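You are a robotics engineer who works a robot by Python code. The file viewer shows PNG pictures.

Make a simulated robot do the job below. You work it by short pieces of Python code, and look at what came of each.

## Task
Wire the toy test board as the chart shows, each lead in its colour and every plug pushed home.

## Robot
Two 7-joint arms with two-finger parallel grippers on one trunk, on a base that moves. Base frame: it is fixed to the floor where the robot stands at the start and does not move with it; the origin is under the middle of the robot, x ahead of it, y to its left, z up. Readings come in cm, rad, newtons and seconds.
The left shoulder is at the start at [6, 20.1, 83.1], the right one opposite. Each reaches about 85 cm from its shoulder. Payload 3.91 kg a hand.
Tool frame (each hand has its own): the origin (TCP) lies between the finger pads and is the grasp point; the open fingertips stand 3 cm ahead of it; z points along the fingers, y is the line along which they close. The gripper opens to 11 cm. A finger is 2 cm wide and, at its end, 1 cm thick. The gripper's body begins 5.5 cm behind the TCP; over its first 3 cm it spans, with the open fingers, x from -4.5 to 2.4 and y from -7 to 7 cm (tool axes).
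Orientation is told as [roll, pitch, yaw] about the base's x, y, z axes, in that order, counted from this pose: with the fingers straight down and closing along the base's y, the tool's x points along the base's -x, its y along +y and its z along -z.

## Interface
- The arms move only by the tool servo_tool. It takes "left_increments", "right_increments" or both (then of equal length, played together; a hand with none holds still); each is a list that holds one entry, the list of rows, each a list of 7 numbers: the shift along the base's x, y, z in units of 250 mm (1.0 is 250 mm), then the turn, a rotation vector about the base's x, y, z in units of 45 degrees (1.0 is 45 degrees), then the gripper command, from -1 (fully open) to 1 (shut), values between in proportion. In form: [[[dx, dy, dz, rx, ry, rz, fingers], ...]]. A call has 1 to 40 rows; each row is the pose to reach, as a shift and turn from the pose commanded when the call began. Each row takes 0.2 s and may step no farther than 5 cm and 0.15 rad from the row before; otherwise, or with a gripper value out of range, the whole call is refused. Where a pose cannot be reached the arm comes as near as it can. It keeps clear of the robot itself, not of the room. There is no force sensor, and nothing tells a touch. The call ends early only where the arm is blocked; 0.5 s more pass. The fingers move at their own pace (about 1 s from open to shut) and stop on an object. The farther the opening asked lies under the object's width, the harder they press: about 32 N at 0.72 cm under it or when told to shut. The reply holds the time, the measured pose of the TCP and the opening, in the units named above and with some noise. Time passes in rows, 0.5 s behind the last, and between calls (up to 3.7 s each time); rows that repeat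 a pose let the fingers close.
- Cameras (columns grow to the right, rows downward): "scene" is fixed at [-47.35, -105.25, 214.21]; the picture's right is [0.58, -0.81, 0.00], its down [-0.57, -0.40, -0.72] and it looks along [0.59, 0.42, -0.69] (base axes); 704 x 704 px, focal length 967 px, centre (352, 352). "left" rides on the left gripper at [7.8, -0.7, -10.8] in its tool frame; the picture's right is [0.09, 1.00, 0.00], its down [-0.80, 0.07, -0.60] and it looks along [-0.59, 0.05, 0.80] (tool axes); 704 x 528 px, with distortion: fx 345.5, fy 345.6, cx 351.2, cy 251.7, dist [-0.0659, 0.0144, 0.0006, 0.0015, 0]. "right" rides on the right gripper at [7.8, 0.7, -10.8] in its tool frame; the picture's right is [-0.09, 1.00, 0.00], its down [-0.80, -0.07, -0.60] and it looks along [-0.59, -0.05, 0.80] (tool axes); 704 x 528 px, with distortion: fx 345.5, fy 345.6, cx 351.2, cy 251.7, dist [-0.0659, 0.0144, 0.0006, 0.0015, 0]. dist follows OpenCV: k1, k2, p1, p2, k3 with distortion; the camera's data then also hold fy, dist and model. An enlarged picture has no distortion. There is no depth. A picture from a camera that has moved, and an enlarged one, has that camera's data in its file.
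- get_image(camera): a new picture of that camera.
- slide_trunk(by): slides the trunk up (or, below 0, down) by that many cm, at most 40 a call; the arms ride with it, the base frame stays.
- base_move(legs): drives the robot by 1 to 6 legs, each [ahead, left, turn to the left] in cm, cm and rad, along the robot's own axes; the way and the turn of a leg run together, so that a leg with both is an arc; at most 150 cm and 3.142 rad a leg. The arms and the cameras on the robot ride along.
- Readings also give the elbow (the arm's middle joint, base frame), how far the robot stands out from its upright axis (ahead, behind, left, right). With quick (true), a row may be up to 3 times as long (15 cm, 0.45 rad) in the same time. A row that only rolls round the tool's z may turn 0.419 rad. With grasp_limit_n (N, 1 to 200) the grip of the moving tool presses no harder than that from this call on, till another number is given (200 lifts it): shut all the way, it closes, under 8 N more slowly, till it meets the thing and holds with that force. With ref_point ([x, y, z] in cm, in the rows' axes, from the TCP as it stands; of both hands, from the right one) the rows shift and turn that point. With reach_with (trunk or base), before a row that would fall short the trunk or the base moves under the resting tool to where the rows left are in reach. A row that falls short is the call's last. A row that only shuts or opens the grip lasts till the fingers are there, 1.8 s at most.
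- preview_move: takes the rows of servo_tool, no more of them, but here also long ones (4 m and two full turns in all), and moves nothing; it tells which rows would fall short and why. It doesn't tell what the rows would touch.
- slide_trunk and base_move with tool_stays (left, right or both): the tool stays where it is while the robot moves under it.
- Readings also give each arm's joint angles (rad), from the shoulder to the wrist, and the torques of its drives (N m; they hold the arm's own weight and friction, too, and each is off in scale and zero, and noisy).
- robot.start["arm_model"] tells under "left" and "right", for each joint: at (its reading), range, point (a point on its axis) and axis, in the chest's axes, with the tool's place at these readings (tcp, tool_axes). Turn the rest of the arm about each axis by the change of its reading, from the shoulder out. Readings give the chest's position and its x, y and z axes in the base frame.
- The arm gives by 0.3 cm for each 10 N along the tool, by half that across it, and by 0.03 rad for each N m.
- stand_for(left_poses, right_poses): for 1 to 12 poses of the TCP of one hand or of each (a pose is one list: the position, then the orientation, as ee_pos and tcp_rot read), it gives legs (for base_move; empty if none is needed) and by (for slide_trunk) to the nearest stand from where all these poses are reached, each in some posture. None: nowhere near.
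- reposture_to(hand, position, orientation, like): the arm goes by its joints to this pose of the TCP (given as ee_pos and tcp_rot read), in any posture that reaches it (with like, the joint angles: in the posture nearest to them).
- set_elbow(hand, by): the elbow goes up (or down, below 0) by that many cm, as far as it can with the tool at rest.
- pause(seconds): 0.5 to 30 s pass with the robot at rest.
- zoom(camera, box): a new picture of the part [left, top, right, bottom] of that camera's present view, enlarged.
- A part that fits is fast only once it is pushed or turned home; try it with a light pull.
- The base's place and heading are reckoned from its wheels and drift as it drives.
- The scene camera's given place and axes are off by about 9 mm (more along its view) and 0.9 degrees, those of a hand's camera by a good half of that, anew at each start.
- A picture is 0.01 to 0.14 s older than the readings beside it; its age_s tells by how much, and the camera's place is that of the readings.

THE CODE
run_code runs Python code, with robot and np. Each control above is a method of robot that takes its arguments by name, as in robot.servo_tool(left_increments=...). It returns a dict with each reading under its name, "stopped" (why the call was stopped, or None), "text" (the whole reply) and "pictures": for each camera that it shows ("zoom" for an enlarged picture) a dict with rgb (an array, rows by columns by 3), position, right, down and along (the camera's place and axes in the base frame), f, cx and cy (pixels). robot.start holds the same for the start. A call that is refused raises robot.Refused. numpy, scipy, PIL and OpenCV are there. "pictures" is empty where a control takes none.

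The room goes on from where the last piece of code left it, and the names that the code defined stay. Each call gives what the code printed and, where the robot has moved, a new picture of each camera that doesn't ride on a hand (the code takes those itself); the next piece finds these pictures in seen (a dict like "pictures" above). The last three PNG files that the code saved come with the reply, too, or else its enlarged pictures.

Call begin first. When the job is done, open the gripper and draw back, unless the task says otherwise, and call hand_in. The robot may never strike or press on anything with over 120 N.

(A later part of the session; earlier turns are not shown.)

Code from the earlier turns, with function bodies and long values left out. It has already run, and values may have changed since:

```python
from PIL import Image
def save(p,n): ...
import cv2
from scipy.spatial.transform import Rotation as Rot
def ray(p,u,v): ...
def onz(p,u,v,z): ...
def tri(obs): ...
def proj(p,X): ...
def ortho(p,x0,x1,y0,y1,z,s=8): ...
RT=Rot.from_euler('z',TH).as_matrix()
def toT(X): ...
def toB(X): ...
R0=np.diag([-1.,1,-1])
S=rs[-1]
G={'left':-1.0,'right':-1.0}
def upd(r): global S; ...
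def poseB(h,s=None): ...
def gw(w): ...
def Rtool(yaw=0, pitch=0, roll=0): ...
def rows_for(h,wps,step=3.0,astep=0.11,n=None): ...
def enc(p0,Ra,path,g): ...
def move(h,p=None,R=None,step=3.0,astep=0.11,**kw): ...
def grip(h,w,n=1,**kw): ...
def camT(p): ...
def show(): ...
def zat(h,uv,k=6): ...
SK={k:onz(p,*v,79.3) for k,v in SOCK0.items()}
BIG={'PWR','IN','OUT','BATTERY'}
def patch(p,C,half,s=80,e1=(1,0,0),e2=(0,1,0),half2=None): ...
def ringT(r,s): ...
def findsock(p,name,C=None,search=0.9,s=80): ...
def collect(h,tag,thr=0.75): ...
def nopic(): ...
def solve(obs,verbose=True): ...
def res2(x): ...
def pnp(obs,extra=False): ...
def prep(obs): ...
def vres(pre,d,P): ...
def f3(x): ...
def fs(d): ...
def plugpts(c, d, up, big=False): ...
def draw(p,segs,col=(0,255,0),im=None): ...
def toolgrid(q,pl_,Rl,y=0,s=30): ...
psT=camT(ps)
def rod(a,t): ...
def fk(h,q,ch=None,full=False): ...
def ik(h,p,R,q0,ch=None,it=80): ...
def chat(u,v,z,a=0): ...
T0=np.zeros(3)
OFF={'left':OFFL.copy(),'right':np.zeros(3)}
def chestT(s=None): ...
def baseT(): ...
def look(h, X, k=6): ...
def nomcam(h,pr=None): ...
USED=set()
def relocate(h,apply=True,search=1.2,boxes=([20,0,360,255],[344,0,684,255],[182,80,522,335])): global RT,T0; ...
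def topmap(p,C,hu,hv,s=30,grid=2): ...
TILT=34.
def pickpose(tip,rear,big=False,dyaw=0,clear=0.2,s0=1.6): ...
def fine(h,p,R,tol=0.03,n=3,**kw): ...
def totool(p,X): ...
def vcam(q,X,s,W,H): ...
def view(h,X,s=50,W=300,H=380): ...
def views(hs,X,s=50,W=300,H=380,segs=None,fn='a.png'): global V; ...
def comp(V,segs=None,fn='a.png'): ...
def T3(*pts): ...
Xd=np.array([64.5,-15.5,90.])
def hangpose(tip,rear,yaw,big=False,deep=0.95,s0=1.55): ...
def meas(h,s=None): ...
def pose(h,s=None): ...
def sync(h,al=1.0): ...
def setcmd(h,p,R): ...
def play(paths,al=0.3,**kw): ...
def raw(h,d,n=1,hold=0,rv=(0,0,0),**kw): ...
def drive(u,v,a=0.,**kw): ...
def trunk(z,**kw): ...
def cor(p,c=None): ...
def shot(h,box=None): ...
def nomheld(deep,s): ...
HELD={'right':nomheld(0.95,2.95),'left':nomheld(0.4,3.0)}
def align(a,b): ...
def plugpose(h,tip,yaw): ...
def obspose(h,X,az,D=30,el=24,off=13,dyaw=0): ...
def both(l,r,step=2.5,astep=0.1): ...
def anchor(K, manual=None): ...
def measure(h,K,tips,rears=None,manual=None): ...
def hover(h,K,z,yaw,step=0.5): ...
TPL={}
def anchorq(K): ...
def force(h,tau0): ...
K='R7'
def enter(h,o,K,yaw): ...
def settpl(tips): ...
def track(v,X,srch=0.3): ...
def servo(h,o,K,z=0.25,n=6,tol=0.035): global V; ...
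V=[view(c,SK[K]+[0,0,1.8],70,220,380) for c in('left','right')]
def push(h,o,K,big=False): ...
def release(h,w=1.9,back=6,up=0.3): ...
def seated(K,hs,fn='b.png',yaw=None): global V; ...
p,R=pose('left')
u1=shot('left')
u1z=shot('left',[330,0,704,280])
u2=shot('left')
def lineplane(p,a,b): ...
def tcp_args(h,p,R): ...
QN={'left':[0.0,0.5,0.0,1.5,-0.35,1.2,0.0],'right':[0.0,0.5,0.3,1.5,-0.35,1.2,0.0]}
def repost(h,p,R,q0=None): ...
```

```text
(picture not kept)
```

```python
trunk(101);grip('left',2.6)
Pg,Rg=pickpose([53.62,33.1],[58.62,33.0],dyaw=-11,clear=0.1);Pg=Pg+[0,-0.1,0];print(Pg,ik('left',Pg,Rg,S['left_joint angles']))
move('left',Pg+[0,-7,10],Rg);move('left',Pg+[0,-3,3.5],Rg,step=1.5);move('left',Pg+[0,0,2],Rg,step=1);show()
t2=look('left',[56,33,76.5],3.5)
Image.fromarray(topmap(t2,[56,33,76.5],4,5,40,1)).save('b.png');save(shot('scene',[170,170,370,370]),'a.png')
```

```text
[58.504 32.534 78.507] (array([ 0.218,  1.175, -0.207,  1.037, -0.509,  1.778, -0.283]), 0.0, array([ 52.105,  25.185, 110.69 ]))
left [58.51  32.552 80.548] z [-0.81   0.174 -0.561] x [-0.548  0.118  0.828] open 2.54 q [0.22, 1.117, -0.168, 1.075, -0.534, 1.803, -0.267] elb [ 50.737  25.245 112.32 ]
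right [ 58.001 -27.962 110.032] z [-0.001  0.002 -1.   ] x [-1.     0.003  0.001] open 6.97 q [-0.056, 0.194, 0.206, 1.525, -0.375, 1.522, 0.293] elb [ 27.419 -37.281 132.05 ]
base [15.466 -5.905 -0.004] chest z 100.81 t 225.0
at 225 s; pictures: scene, b.png, a.png
```

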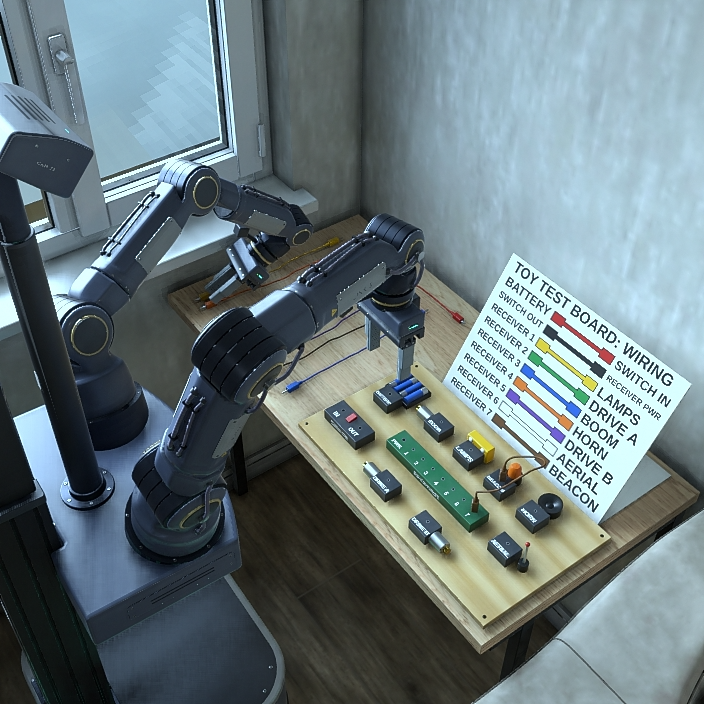

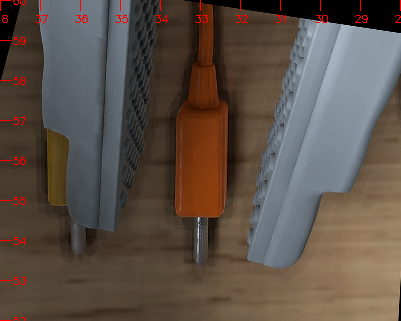

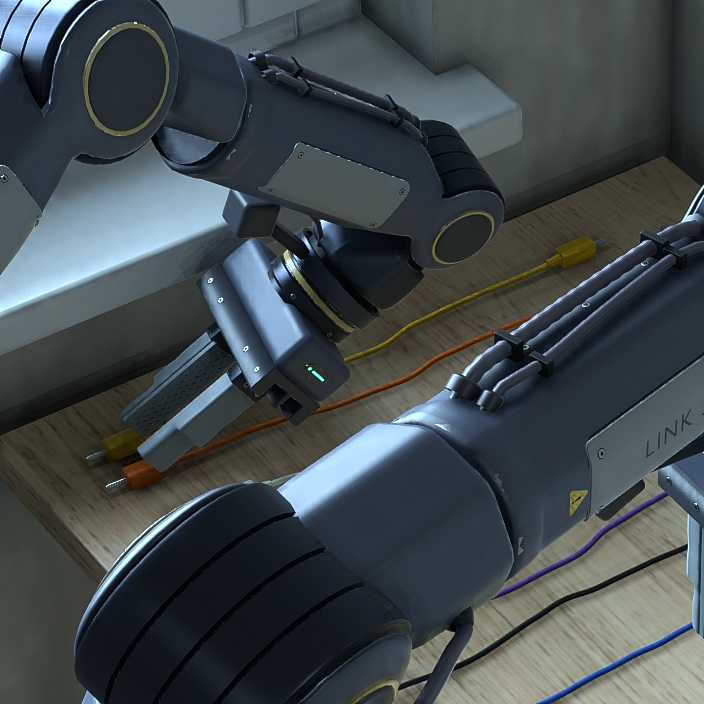

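```python
Pg=Pg+[-0.1,0,0]
move('left',Pg+[0,0,0.5],Rg,step=0.7);t0_=np.array(S['left_joint torques']);print(raw('left',[0,0,-0.5],n=3),force('left',t0_))
print(grip('left',0))
move('left',Pg+[0,-1.5,1.5],Rg,step=0.7);print(S['left_opening'])
p,R=pose('left');save(look('left',p+R@np.array([0,0,3]),5),'a.png')
```

```text
[ 0.167  0.061 -0.042] [0.779 0.612 1.688]
1.07
1.07
at 229 s; pictures: scene, a.png
```

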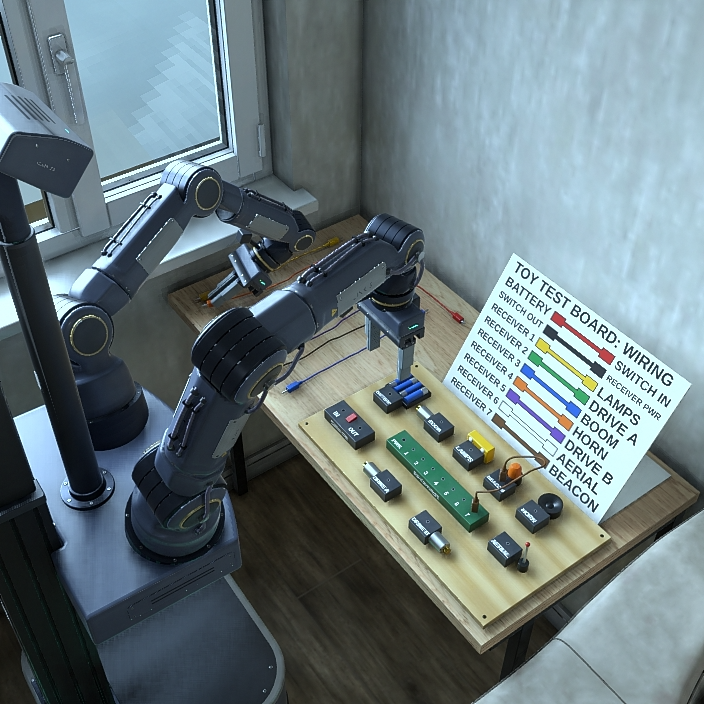

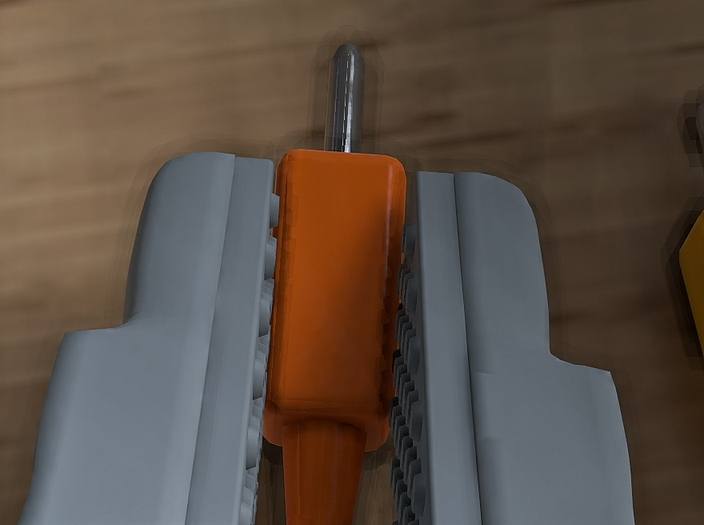

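```python
def lift(v,yaw=0):
    play({'left':rows_for('left',[([60,v,92],Rtool(yaw,-40)),([65,v,104],Rtool(yaw,-15)),([64,v,112],Rtool(yaw,0))],step=2)+[]})
    move('left',[62,v,119],Rtool(yaw,10),step=1.2)
def handover(ly=-45,ry=45,at=(64,-15)):
    global Xd
    f=np.array([np.cos(np.radians(ly)),np.sin(np.radians(ly)),0]);Xd=np.array([at[0],at[1],90.5])
    Pl=Xd-5.8*f;Pl[2]=120
    move('left',Pl,Rtool(ly,10),step=1.0,astep=0.05)
    Rr=Rtool(ry,TILT);f=np.array([np.cos(np.radians(ry)),np.sin(np.radians(ry)),0]);grip('right',4.5)
    P=Xd-Rr[:,2]*2.2-8*f
    play({'right':rows_for('right',[(P+[0,0,8],Rr),(P,Rr)])});upd(robot.pause(seconds=3));show()
    views(['right','left'],Xd,36,260,300)
lift(30.5);show()
move('left',[61,12,120],Rtool(0,10),step=1.0)
drive(15.4,-26);upd(robot.pause(seconds=1));show()
save(shot('scene',[200,110,500,410]),'b.png')
move('right',[60,-36,106],Rtool(0,0));upd(robot.pause(seconds=0.5));relocate('right')
handover()
```

```text
left [ 61.962  30.52  119.016] z [ 0.173 -0.    -0.985] x [-0.985 -0.001 -0.173] open 1.07 q [0.023, 0.192, -0.038, 1.098, -0.325, 1.639, -0.14] elb [ 27.663  25.808 132.11 ]
right [ 58.001 -27.962 110.032] z [-0.001  0.002 -1.   ] x [-1.     0.003  0.001] open 6.97 q [-0.056, 0.195, 0.206, 1.522, -0.377, 1.522, 0.293] elb [ 27.498 -37.539 132.1  ]
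base [15.466 -5.905 -0.004] chest z 100.88 t 235.8
left [ 60.799  -8.071 120.184] z [ 0.174 -0.003 -0.985] x [-0.985 -0.005 -0.174] open 1.07 q [-0.326, 0.237, 0.126, 1.222, -0.421, 1.663, 0.38] elb [ 28.652   2.992 132.7  ]
right [ 57.964 -47.938 109.982] z [ 0.     0.004 -1.   ] x [-1.     0.001  0.   ] open 6.97 q [-0.056, 0.195, 0.206, 1.524, -0.377, 1.522, 0.293] elb [ 27.762 -57.314 132.42 ]
base [ 15.541 -25.778  -0.006] chest z 100.91 t 243.9
reloc right 23 [ 0.006  0.134  0.01  -0.002] 0.006
left [ 59.947 -10.872 119.971] z [ 0.122 -0.124 -0.985] x [-0.696  0.696 -0.174] open 1.07 q [-0.251, 0.25, 0.229, 1.218, -0.312, 1.665, -0.368] elb [ 29.468   3.095 132.18 ]
right [ 57.433 -21.551  92.299] z [ 0.396  0.394 -0.829] x [-0.586 -0.587 -0.559] open 4.46 q [-0.49, 0.534, 0.117, 2.068, -0.965, 0.253, 0.625] elb [ 36.268 -48.67  130.85 ]
base [ 15.523 -26.012  -0.004] chest z 100.91 t 261.4
at 263 s; pictures: scene, b.png, a.png
```

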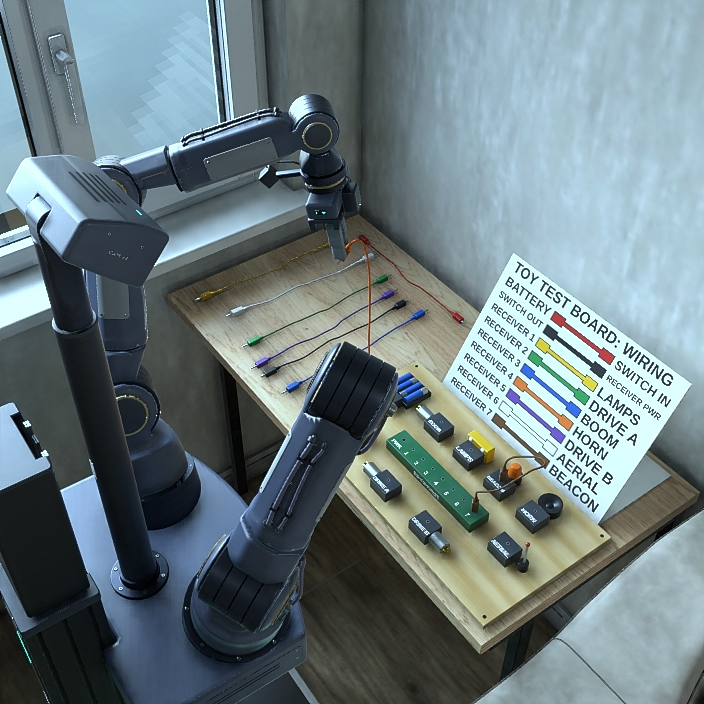

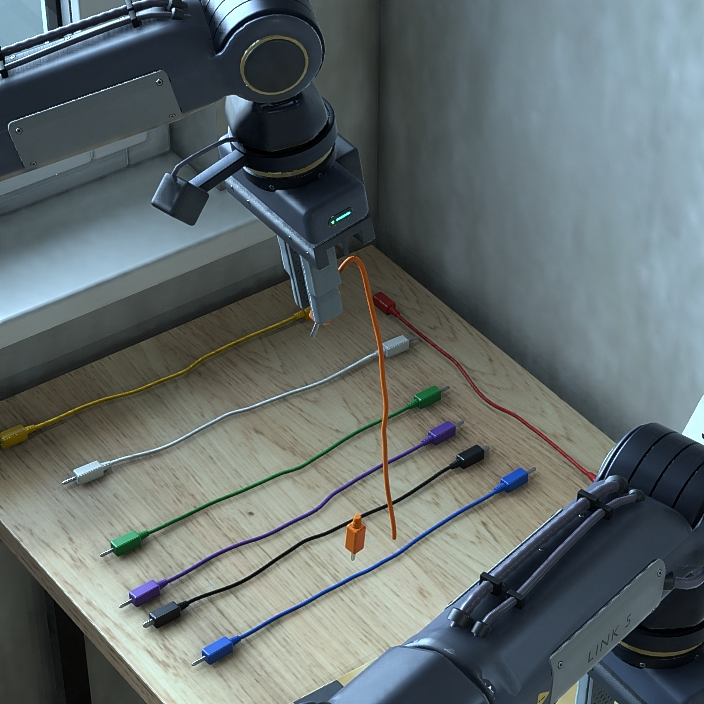

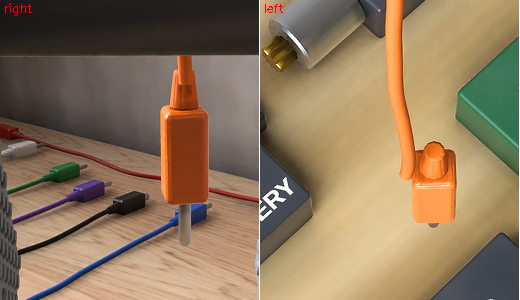

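```python
ims=[]
upd(robot.pause(seconds=5))
for i in range(4):
    upd(robot.pause(seconds=0.7));ims.append(view('left',Xd,30,200,260))
comp(ims,fn='b.png')
views(['right','left'],Xd,36,260,300);
```

```text
at 271 s; pictures: scene, b.png, a.png
```

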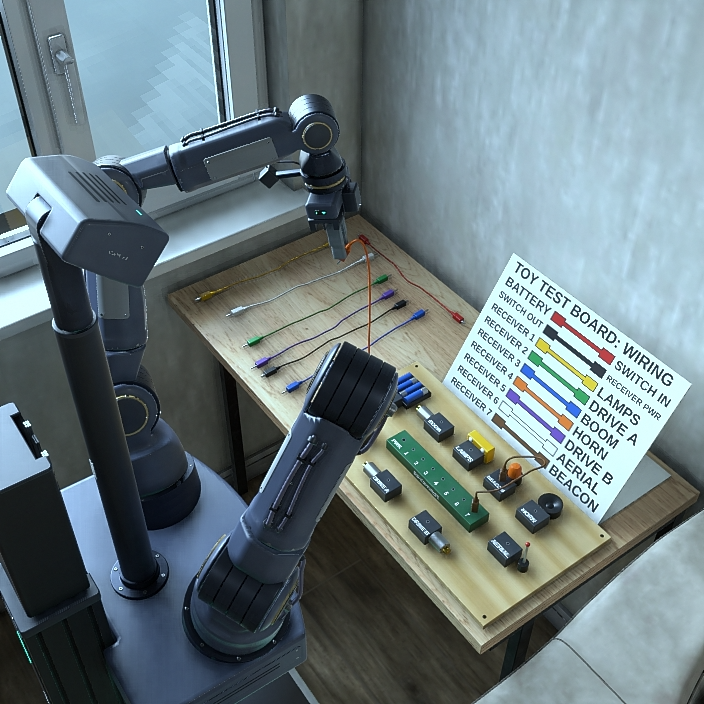

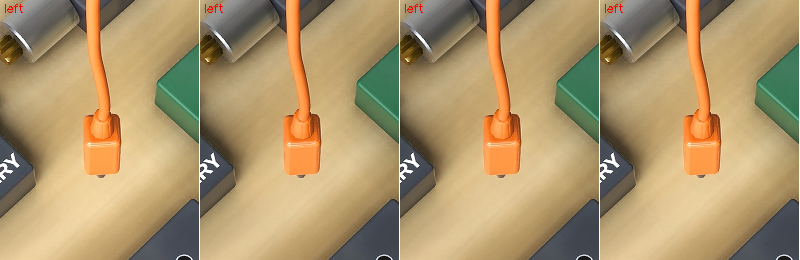

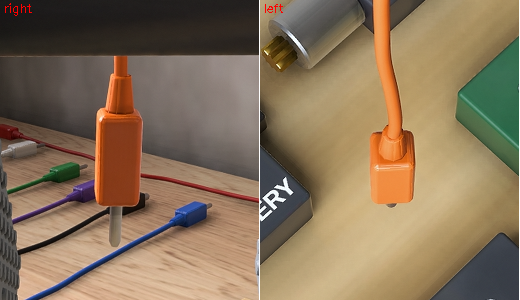

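```python
def take(tips,rears,yaw=45,big=False,deep=0.8,s0=1.6):
    tip,e1=T3(*tips);rear,e2=T3(*rears);L=np.linalg.norm(tip-rear);print('hanging',tip,e1,e2,round(L,2),(tip-rear)/L)
    assert max(e1+e2)<0.35 and abs(L-(4.6 if big else 5.0))<0.35
    Ph,Rh,fw=hangpose(tip,rear,yaw,big,deep,s0)
    move('right',Ph-fw*3,Rh,step=1.5);move('right',Ph,Rh,step=0.8)
    o=grip('right',0);print('opening',o)
    p,R=pose('right');HELD['right']=dict(tip=R.T@(tip-p)*[1,0,1],d=R.T@(tip-rear)/L*[1,0,1]);HELD['right']['d']/=np.linalg.norm(HELD['right']['d'])
    HELD['left']=nomheld(0.5,2.6 if big else 3.0);HELD['left']['tip'][1]=-0.15
    assert 0.95<o<1.2
    p,R=pose('left');move('left',p+[0,2,-11],R,step=2)
take([(115,247),(391,208)],[(121,75),(393,127)])
K='HORN'
Lo=obspose('left',SK[K],-20,D=34,el=35);print(Lo[0])
both(([61,-20,106],Rtool(-35,30)),plugpose('right',[66,-34,96],55))
trunk(90,tool_stays='both')
both((Lo[0]+[0,4,5],Lo[1]),plugpose('right',[73,-56,95],80));upd(robot.pause(seconds=1));show()
save(shot('left'),'a.png');save(shot('right'),'b.png')
```

```text
hanging [ 63.597 -14.644  87.578] [0.11, 0.11] [0.02, 0.02] 5.07 [-0.036  0.051 -0.998]
opening 1.1
[ 60.553 -43.654  96.689]
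left [ 60.539 -39.645 101.709] z [ 0.629 -0.229 -0.743] x [-0.699  0.252 -0.669] open 1.07 q [-0.831, 0.527, 0.178, 1.499, -0.869, 0.927, 0.976] elb [ 32.516  -7.505 121.68 ]
right [ 72.716 -57.702  99.859] z [ 0.096  0.543 -0.834] x [-0.144 -0.822 -0.551] open 1.1 q [0.574, 0.735, 0.908, 0.742, -0.354, 1.735, -1.354] elb [ 40.125 -66.226 109.51 ]
base [ 15.523 -26.012  -0.004] chest z 89.96 t 285.8
at 286 s; pictures: scene, a.png, b.png
```

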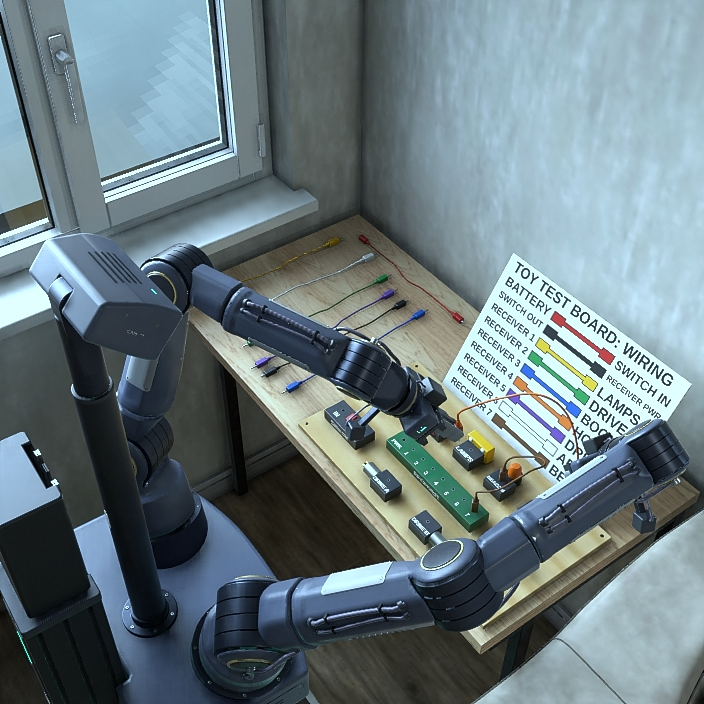

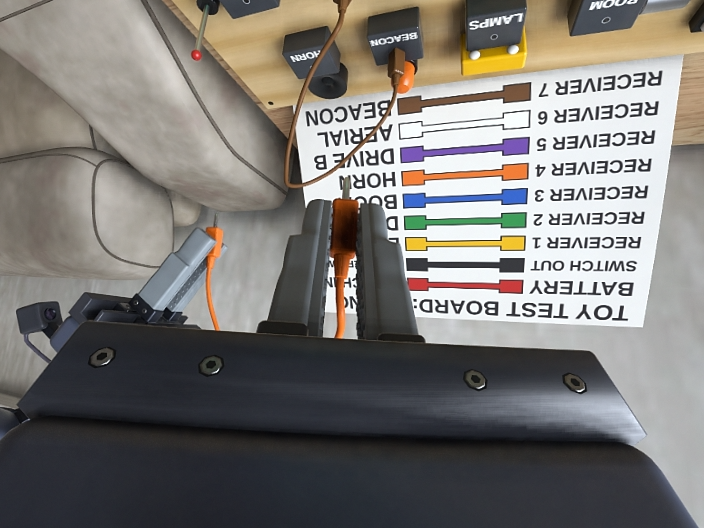

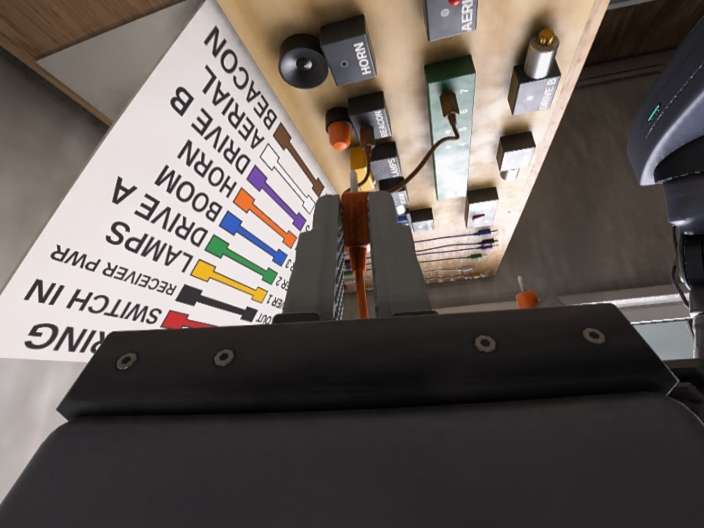

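```python
print('apex',tri([(shot('left'),291,187),(cor(psT),546,461)]))
both(Lo,plugpose('right',SK[K]+[0,-6,5],80),step=2)
move('right',*plugpose('right',SK[K]+[0,-3,2.5],80),step=1)
move('right',*plugpose('right',SK[K]+[0,0,1.2],80),step=0.8);upd(robot.pause(seconds=1));show()
save(shot('left'),'b.png')
views(['right','left'],SK[K]+[0,0,3],55,260,440);
```

```text
apex (array([ 74.101, -49.403,  92.645]), [0.28, 0.28])
left [ 60.56  -43.697  96.658] z [ 0.628 -0.23  -0.744] x [-0.699  0.253 -0.669] open 1.07 q [-0.892, 0.66, 0.133, 1.501, -0.948, 0.848, 1.121] elb [ 33.966 -12.009 120.25 ]
right [ 74.093 -50.948  85.598] z [ 0.096  0.543 -0.834] x [-0.145 -0.821 -0.552] open 1.09 q [0.642, 0.833, 0.878, 1.157, -0.398, 1.279, -1.312] elb [ 41.115 -68.072 106.36 ]
base [ 15.523 -26.012  -0.004] chest z 89.91 t 291.8
at 292 s; pictures: scene, b.png, a.png
```

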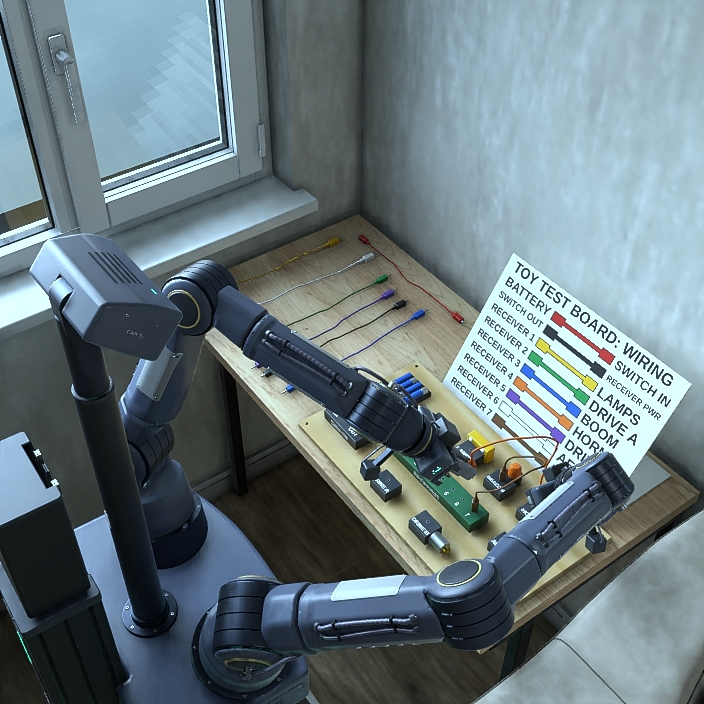

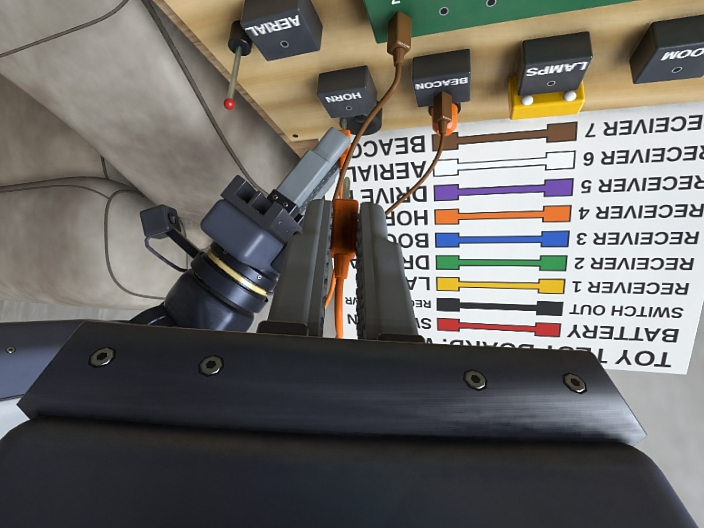

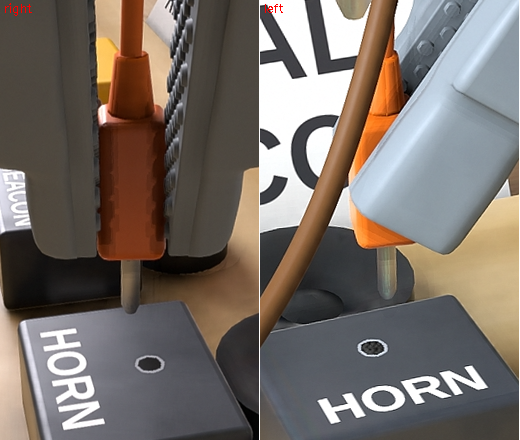

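```python
def enter(h,o,K):
    r=servo(h,o,K)
    if r is None: return False
    tau0=np.array(S[h+'_joint torques']);e0=meas(h)[0]-pose(h)[0]
    e=raw(h,[0,0,-r[2]-0.4],n=4);F=force(h,tau0);print('entered: lag',e-e0,'force',F)
    VV=[view(c,SK[K]+[0,0,0.7],70,160,200) for c in(h,o)];comp(VV,fn='b.png')
    return F[2]<4.5
def insert(h,o,K,yaw,tips,rears,manual=None):
    measure(h,K,tips,rears,manual);settpl(tips);hover(h,K,0.3,yaw)
    if enter(h,o,K):
        push(h,o,K,K in BIG);return True
    return False
insert('right','left',K,80,[(131,312),(388,298)],[(130,55),(385,58)])
```

```text
right socket px [149.2 363.6] 0.77 shift [-0.347  0.192  0.142]
left socket px [112.1 347.4] 0.87 shift [-0.196 -0.291 -0.129]
tip-socket [-0.413 -0.162  1.361] [0.02, 0.02]
axis [ 0.003 -0.012 -1.   ] 4.930242437701083 [0.04, 0.04]
{'tip': array([1.555, 0.005, 4.81 ]), 'd': array([ 0.561, -0.004,  0.828]), 'sh': array([-0.347,  0.192,  0.142])}
err [0.065 0.104 0.058] [0.03, 0.03] 0.91
err [ 0.016 -0.011  0.042] [0.03, 0.03] 0.99
entered: lag [-0.308 -0.119  0.162] force [-2.772 -1.282  1.789]
light pull: rose 0.01
push log (step, lag, force) [(1.0, np.float64(0.37), np.float64(5.4)), (0.45, np.float64(0.29), np.float64(7.9)), (0.2, np.float64(0.49), np.float64(9.4)), (np.float64(-0.64), np.float64(-0.14), np.float64(-1.3)), (np.float64(0.64), np.float64(0.49), np.float64(8.7))] 1.09
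at 300 s; pictures: scene, a.png, b.png, c.png
```

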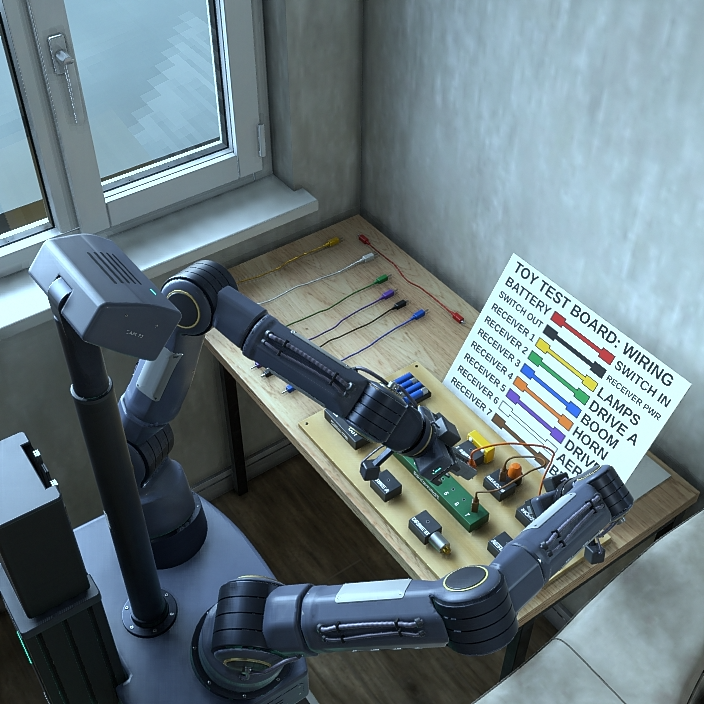

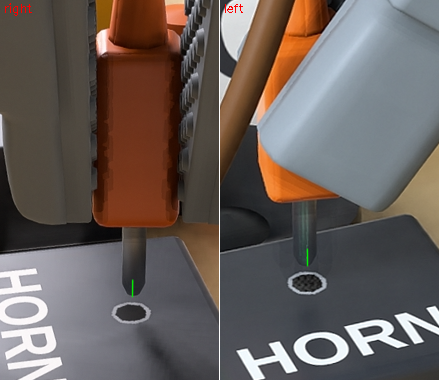

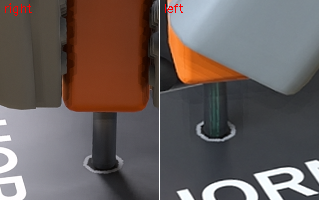

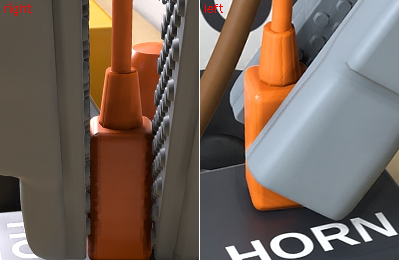

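```python
release('right',up=0.4);USED.add(K);seated(K,['right','left'])
p,R=pose('right');move('right',p+[-2,-5,8],R)
K='R4'
Ro=obspose('right',SK[K],45,D=30,el=26)
both(plugpose('left',SK[K]+[-1,0,12],-45),([60,-58,99],Rtool(55,45)),step=2)
grip('right',4.5)
both(plugpose('left',SK[K]+[0,0,4],-45),Ro,step=2)
move('left',*plugpose('left',SK[K]+[0,0,1.2],-45),step=1);upd(robot.pause(seconds=1));show()
views(['left','right'],SK[K]+[0,0,3],55,260,440);
```

```text
left [ 64.298 -33.355  85.6  ] z [ 0.394 -0.396 -0.829] x [-0.585  0.588 -0.559] open 1.07 q [-0.372, 0.632, 0.286, 1.749, -0.71, 0.482, 0.297] elb [ 39.773  -3.366 118.18 ]
right [ 56.271 -44.916  92.234] z [ 0.55   0.548 -0.63 ] x [-0.444 -0.447 -0.777] open 4.51 q [1.44, -0.248, 1.112, 2.194, 1.037, 0.812, -1.847] elb [ 19.914 -49.802 123.59 ]
base [ 15.523 -26.012  -0.004] chest z 89.88 t 311.8
at 312 s; pictures: scene, b.png, a.png
```

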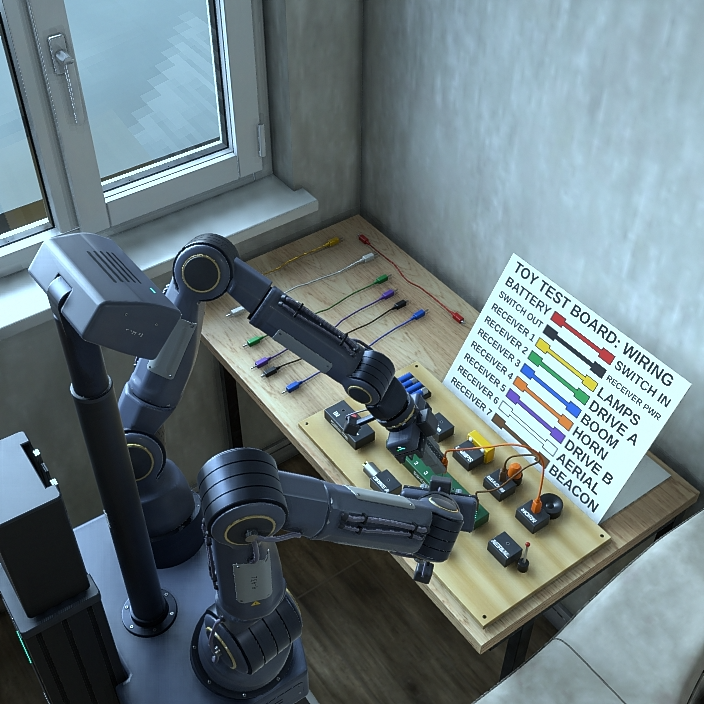

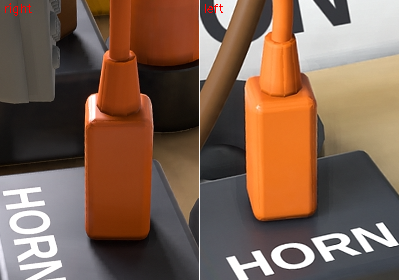

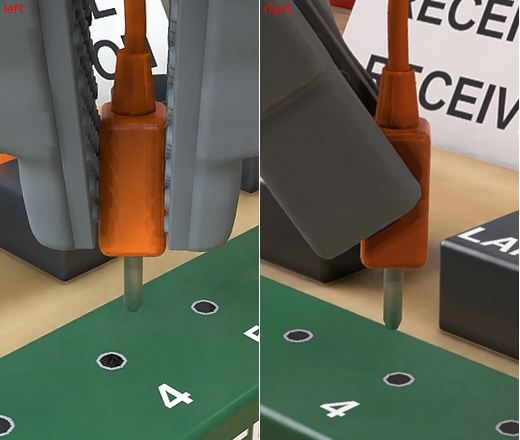

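```python
def finish(h,o,K,w=1.9):
    release(h,w=w,up=0.35);USED.add(K);seated(K,[h,o],'c.png')
if insert('left','right',K,-45,[(133,310),(393,328)],[(132,50),(398,68)]): finish('left','right',K)
```

```text
left socket px [111.2 360.3] 0.9 shift [-0.22  -0.301  0.054]
right socket px [138.2 378.8] 0.92 shift [-0.051  0.169  0.166]
tip-socket [-0.375 -0.229  1.24 ] [0.01, 0.01]
axis [-0.016  0.011 -1.   ] 4.949027192849567 [0.04, 0.04]
{'tip': array([ 1.172, -0.164,  5.124]), 'd': array([ 0.574, -0.003,  0.819]), 'sh': array([-0.22 , -0.301,  0.054])}
err [-0.016  0.023  0.007] [0.03, 0.03] 0.97
entered: lag [-0.006 -0.044  0.147] force [-0.728 -0.745  1.65 ]
light pull: rose 0.03
push log (step, lag, force) [(1.0, np.float64(0.36), np.float64(6.8)), (0.45, np.float64(0.43), np.float64(8.1)), (0.2, np.float64(0.62), np.float64(9.2)), (np.float64(-0.77), np.float64(-0.12), np.float64(-4.5)), (np.float64(0.77), np.float64(0.62), np.float64(9.8))] 1.07
at 323 s; pictures: scene, a.png, b.png, c.png
```

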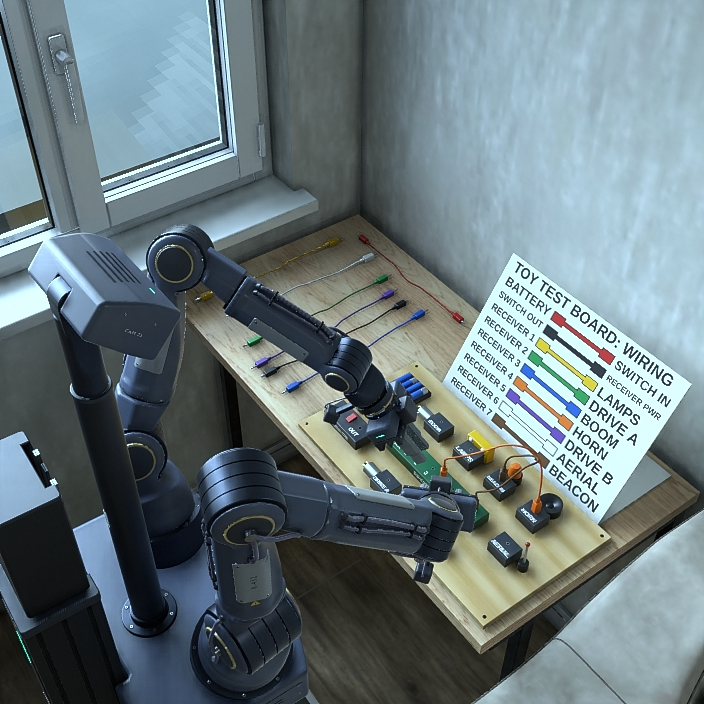

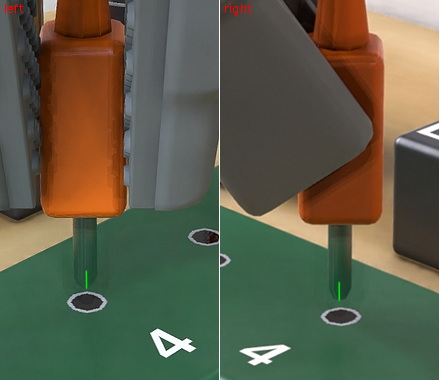

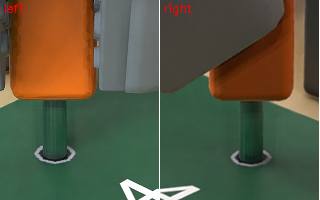

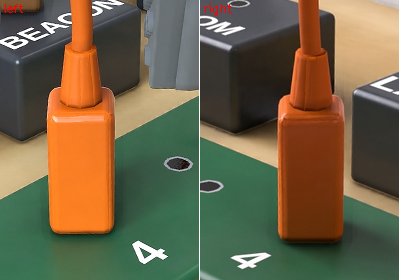

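```python
def home():
    b=baseT()
    pl_,Rl=pose('left');pr_,Rr=pose('right')
    both((np.r_[pl_[0]-2,pl_[1]+3,max(pl_[2],98)],Rl),(np.r_[pr_[0]-1,pr_[1]-3,max(pr_[2],98)],Rr))
    trunk(S['chest position'][2]+max(0,100-S['chest position'][2]))
    both(([b[0]+43,b[1]+20,108],Rtool(0,0)),([b[0]+43,b[1]-22,108],Rtool(0,0)))
    for h in G:
        q=ik(h,*pose(h),QN[h])[0]
        if np.abs(q-S[h+'_joint angles']).max()>0.45: repost(h,*pose(h))
def prepick(tip,rear,big=False,dyaw=0):
    global Pg,Rg,t2
    grip('left',2.8);Pg,Rg=pickpose(tip,rear,big,dyaw=dyaw,clear=0.1);print(ik('left',Pg,Rg,S['left_joint angles']))
    move('left',Pg+[0,-2,10],Rg);move('left',Pg+[0,0,2],Rg,step=1.5)
    C=[(tip[0]+rear[0])/2,(tip[1]+rear[1])/2,76.5];t2=look('left',C,3.5)
    im=topmap(t2,C,3.5,3.5,40,1)
    for X in(tip,rear): cv2.drawMarker(im,(int((C[1]+3.5-X[1])*40),int((C[0]+3.5-X[0])*40)),(0,255,0),cv2.MARKER_CROSS,9,1)
    Image.fromarray(im).save('a.png')
def dopick(d=(0,0,0)):
    global Pg
    Pg=Pg+d;move('left',Pg+[0,0,0.5],Rg,step=0.7);t0_=np.array(S['left_joint torques']);print(raw('left',[0,0,-0.5],n=3),force('left',t0_))
    o=grip('left',0);print('opening',o);move('left',Pg+[0,0,1.5],Rg,step=0.7)
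    p,R=pose('left');im=look('left',p+R@np.array([0,0,3]),5);Image.fromarray(im['rgb'][::2,::2]).save('b.png')
    assert 0.95<S['left_opening']<1.2
home();drive(18.5,-8);show()
move('right',[62,-28,106],Rtool(0,0));upd(robot.pause(seconds=0.5));relocate('right')
prepick([57.1,27.85],[62.1,27.72])
```

```text
ik [-0.044  0.218  0.209  1.526 -0.386  1.499  0.295] 0.0 [ 28.711 -57.051 130.798]
left [ 61.381  11.424 107.994] z [ 0.005 -0.    -1.   ] x [-1.     0.004 -0.005] open 1.9 q [-0.066, 0.23, 0.258, 1.536, -0.394, 1.501, 0.374] elb [ 31.41   22.155 130.92 ]
right [ 61.145 -30.391 108.022] z [-0.    -0.002 -1.   ] x [-1.     0.006  0.   ] open 4.51 q [-0.049, 0.213, 0.206, 1.531, -0.384, 1.501, 0.3] elb [ 30.903 -39.65  130.76 ]
base [18.622 -8.367 -0.004] chest z 99.68 t 336.3
reloc right 23 [ 0.059 -0.078 -0.099 -0.002] 0.002
(array([ 0.298,  1.177, -0.04 ,  0.961, -0.478,  1.899, -0.101]), 0.0, array([ 54.178,  24.944, 108.704]))
at 343 s; pictures: scene, a.png
```

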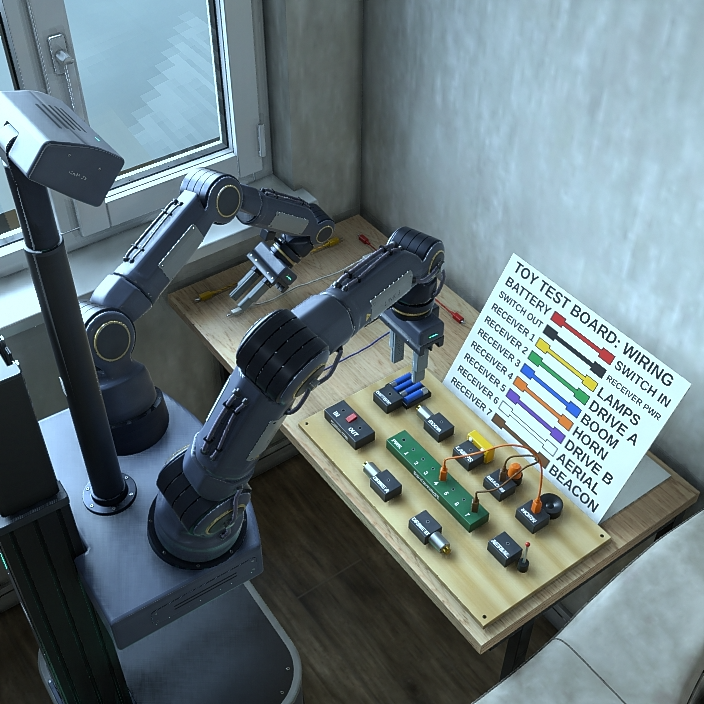

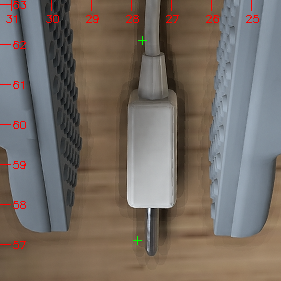

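```python
def handover(ly=-45,ry=45,at=(64,-15),wait=8):
    global Xd
    f=np.array([np.cos(np.radians(ly)),np.sin(np.radians(ly)),0]);Xd=np.array([at[0],at[1],90.5])
    Pl=Xd-5.8*f;Pl[2]=120
    move('left',Pl,Rtool(ly,10),step=1.0,astep=0.05)
    Rr=Rtool(ry,TILT);f=np.array([np.cos(np.radians(ry)),np.sin(np.radians(ry)),0]);grip('right',4.5)
    P=Xd-Rr[:,2]*2.2-8*f
    play({'right':rows_for('right',[(P+[0,0,9],Rr),(P,Rr)])});upd(robot.pause(seconds=wait))
    views(['right','left'],Xd,36,260,300)
dopick([-0.3,-0.3,0]);lift(27.3)
move('left',[64,12,120],Rtool(0,10),step=1.0)
drive(15.4,-28);upd(robot.pause(seconds=1))
move('right',[60,-36,106],Rtool(0,0));upd(robot.pause(seconds=0.5));relocate('right')
handover();show()
```

```text
[-0.18   0.112 -0.045] [ 0.179 -0.714  0.344]
opening 1.1
reloc right 23 [-0.104  0.082 -0.006 -0.002] 0.003
left [ 59.922 -10.804 119.922] z [ 0.122 -0.123 -0.985] x [-0.696  0.697 -0.173] open 1.1 q [-0.225, 0.243, 0.211, 1.175, -0.311, 1.703, -0.422] elb [ 28.897   1.796 131.36 ]
right [ 57.502 -21.52   92.385] z [ 0.395  0.396 -0.829] x [-0.586 -0.587 -0.559] open 4.51 q [-0.487, 0.555, 0.18, 2.007, -0.922, 0.319, 0.604] elb [ 36.336 -50.145 129.79 ]
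base [ 14.895 -27.483  -0.002] chest z 99.89 t 381.4
at 383 s; pictures: scene, b.png, a.png
```

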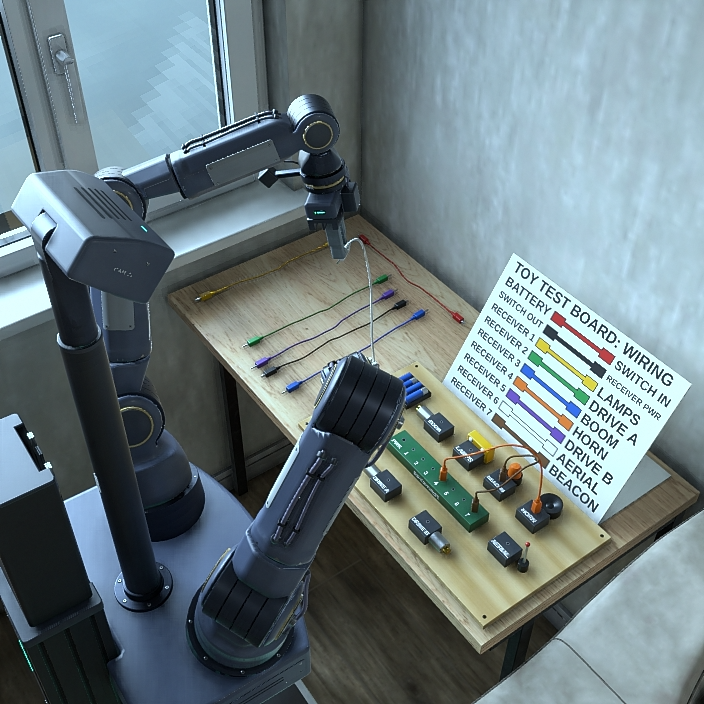

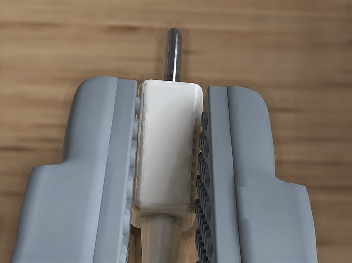

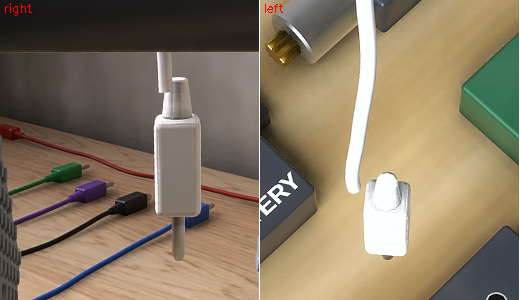

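```python
ims=[view('left',Xd,30,160,260)]
for i in range(4):
    upd(robot.pause(seconds=0.7));ims.append(view('left',Xd,30,160,260))
comp(ims,fn='b.png')
views(['right','left'],Xd,36,260,300);
```

```text
at 388 s; pictures: scene, b.png, a.png
```

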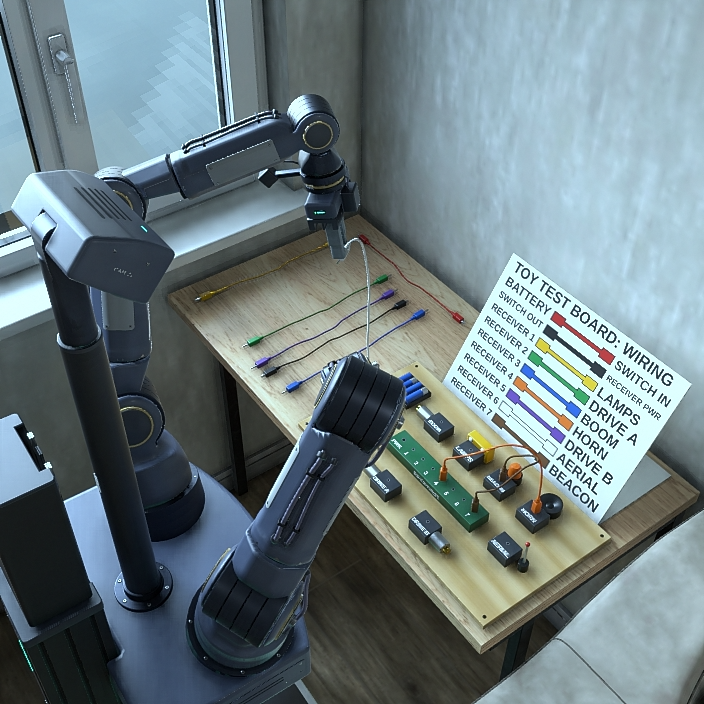

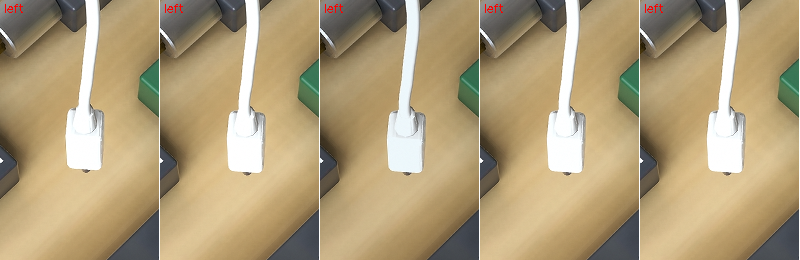

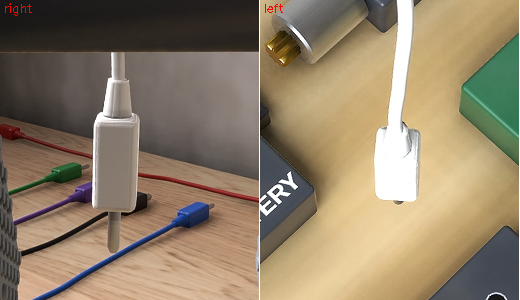

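```python
take([(113,252),(398,204)],[(118,80),(401,124)])
K='AERIAL'
Lo=obspose('left',SK[K],-60,D=31,el=28);print(Lo[0])
both(([57,-18,105],Rtool(-50,35)),plugpose('right',[59,-34,94],30))
trunk(88,tool_stays='both')
both((Lo[0]+[-1,3,5],Lo[1]),plugpose('right',SK[K]+[-5,0,10],15))
both(Lo,plugpose('right',SK[K]+[-2,0,4],15),step=1.5)
move('right',*plugpose('right',SK[K]+[0,0,1.2],15),step=0.8);upd(robot.pause(seconds=1));show()
views(['right','left'],SK[K]+[0,0,3],55,260,440);
```

```text
hanging [ 63.471 -14.823  87.55 ] [0.01, 0.01] [0.11, 0.11] 5.04 [-0.031  0.047 -0.998]
opening 1.08
[ 59.399 -39.038  93.334]
left [ 59.384 -39.009  93.3  ] z [ 0.378 -0.654 -0.655] x [-0.328  0.567 -0.755] open 1.1 q [-0.408, 0.438, 0.311, 1.826, -0.162, 0.326, -0.328] elb [ 34.066  -2.603 118.9  ]
right [ 64.519 -52.085  85.646] z [ 0.532  0.141 -0.835] x [-0.807 -0.214 -0.55 ] open 1.07 q [0.082, 0.188, 0.044, 1.96, -0.335, 0.442, -0.138] elb [ 27.298 -59.72  119.15 ]
base [ 14.895 -27.483  -0.002] chest z 88.04 t 404.7
at 405 s; pictures: scene, a.png
```

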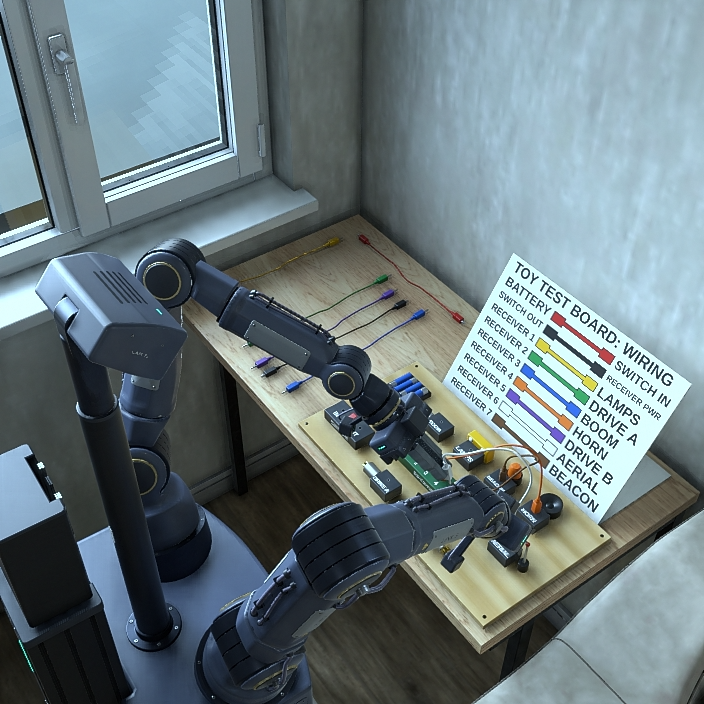

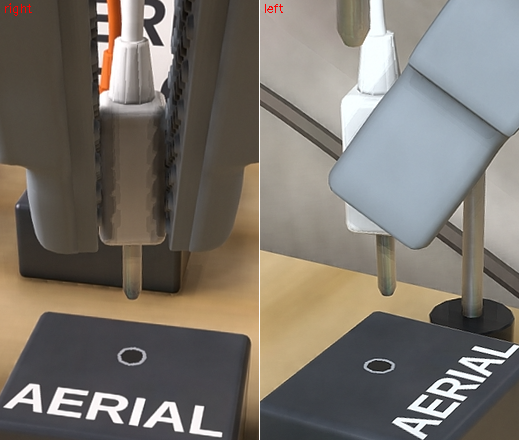

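```python
if insert('right','left',K,15,[(133,298),(387,294)],[(132,40),(378,35)]): finish('right','left',K,w=1.8)
```

```text
right socket px [131.5 355.8] 0.91 shift [0.021 0.035 0.037]
left socket px [118.8 365.5] 0.91 shift [-0.186 -0.099 -0.016]
tip-socket [-0.148 -0.066  1.486] [0.01, 0.01]
axis [-0.029 -0.011 -1.   ] 4.944541653803651 [0.03, 0.03]
{'tip': array([ 1.394, -0.028,  4.695]), 'd': array([ 0.576, -0.003,  0.818]), 'sh': array([0.021, 0.035, 0.037])}
err [-0.205 -0.006  0.001] [0.08, 0.08] 0.94
tracking doubtful
at 406 s; pictures: scene, a.png
```

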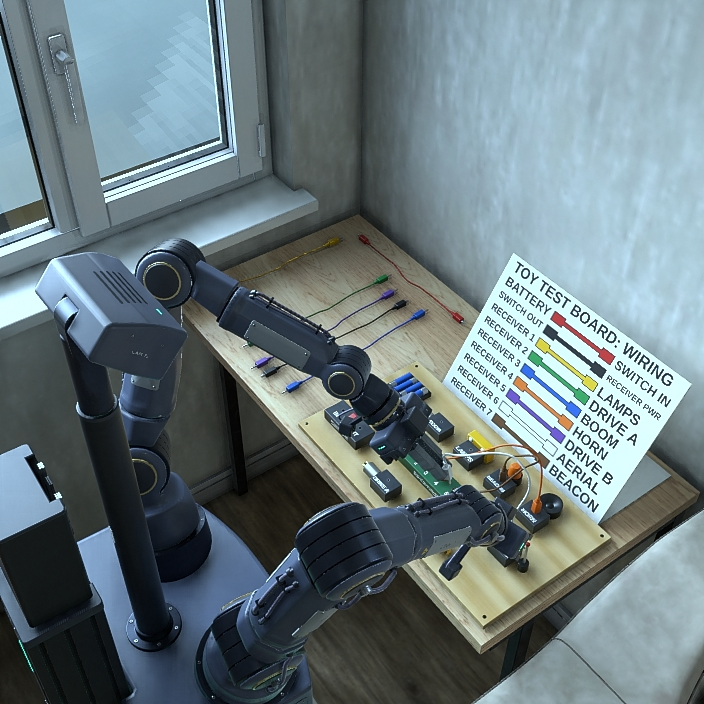

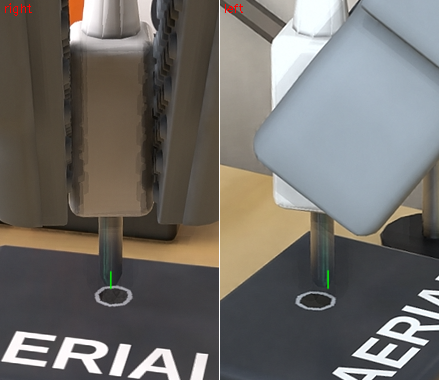

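```python
_settpl,_track=settpl,track
def settpl(tips):
    _settpl(tips);h=V[0]['cam'];TPL['h']=h;TPL['d']=pose(h)[1]@HELD[h]['d']
def track(v,X,srch=0.3):
    h=TPL['h'];c=2.5*(pose(h)[1]@HELD[h]['d']-TPL['d'])
    uv,s=_track(v,X-c,srch);o,d=ray(v,*uv);Q=o+d*np.linalg.norm(X-o)
    return proj(v,Q+c),s
def resume(h,o,K,tips):
    tip,e=T3(*tips);print(tip-SK[K],e);p,R=pose(h);HELD[h]['tip']=R.T@(tip-V[0]['shift']-p);settpl(tips)
    if enter(h,o,K):
        push(h,o,K,K in BIG);return True
    return False
if resume('right','left',K,[(110.5,287),(322,287)]): finish('right','left',K,w=1.8)
```

```text
[-0.125  0.006  0.24 ] [0.01, 0.01]
err [-0.115  0.006 -0.007] [0.01, 0.01] 0.99
err [-0.045  0.098  0.009] [0.01, 0.01] 0.99
err [-0.028 -0.036  0.027] [0.01, 0.01] 0.98
err [-0.021 -0.034  0.021] [0.01, 0.01] 0.99
err [0.006 0.012 0.027] [0.01, 0.01] 0.99
entered: lag [-0.094 -0.034  0.047] force [ 0.947 -0.347  0.385]
light pull: rose 0.02
push log (step, lag, force) [(1.0, np.float64(0.28), np.float64(5.4)), (0.45, np.float64(0.4), np.float64(4.9)), (0.2, np.float64(0.59), np.float64(7.0)), (0.2, np.float64(0.79), np.float64(12.2)), (np.float64(-0.94), np.float64(-0.13), np.float64(-3.9)), (np.float64(0.94), np.float64(0.78), np.float64(11.7))] 1.07
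at 418 s; pictures: scene, a.png, b.png, c.png
```

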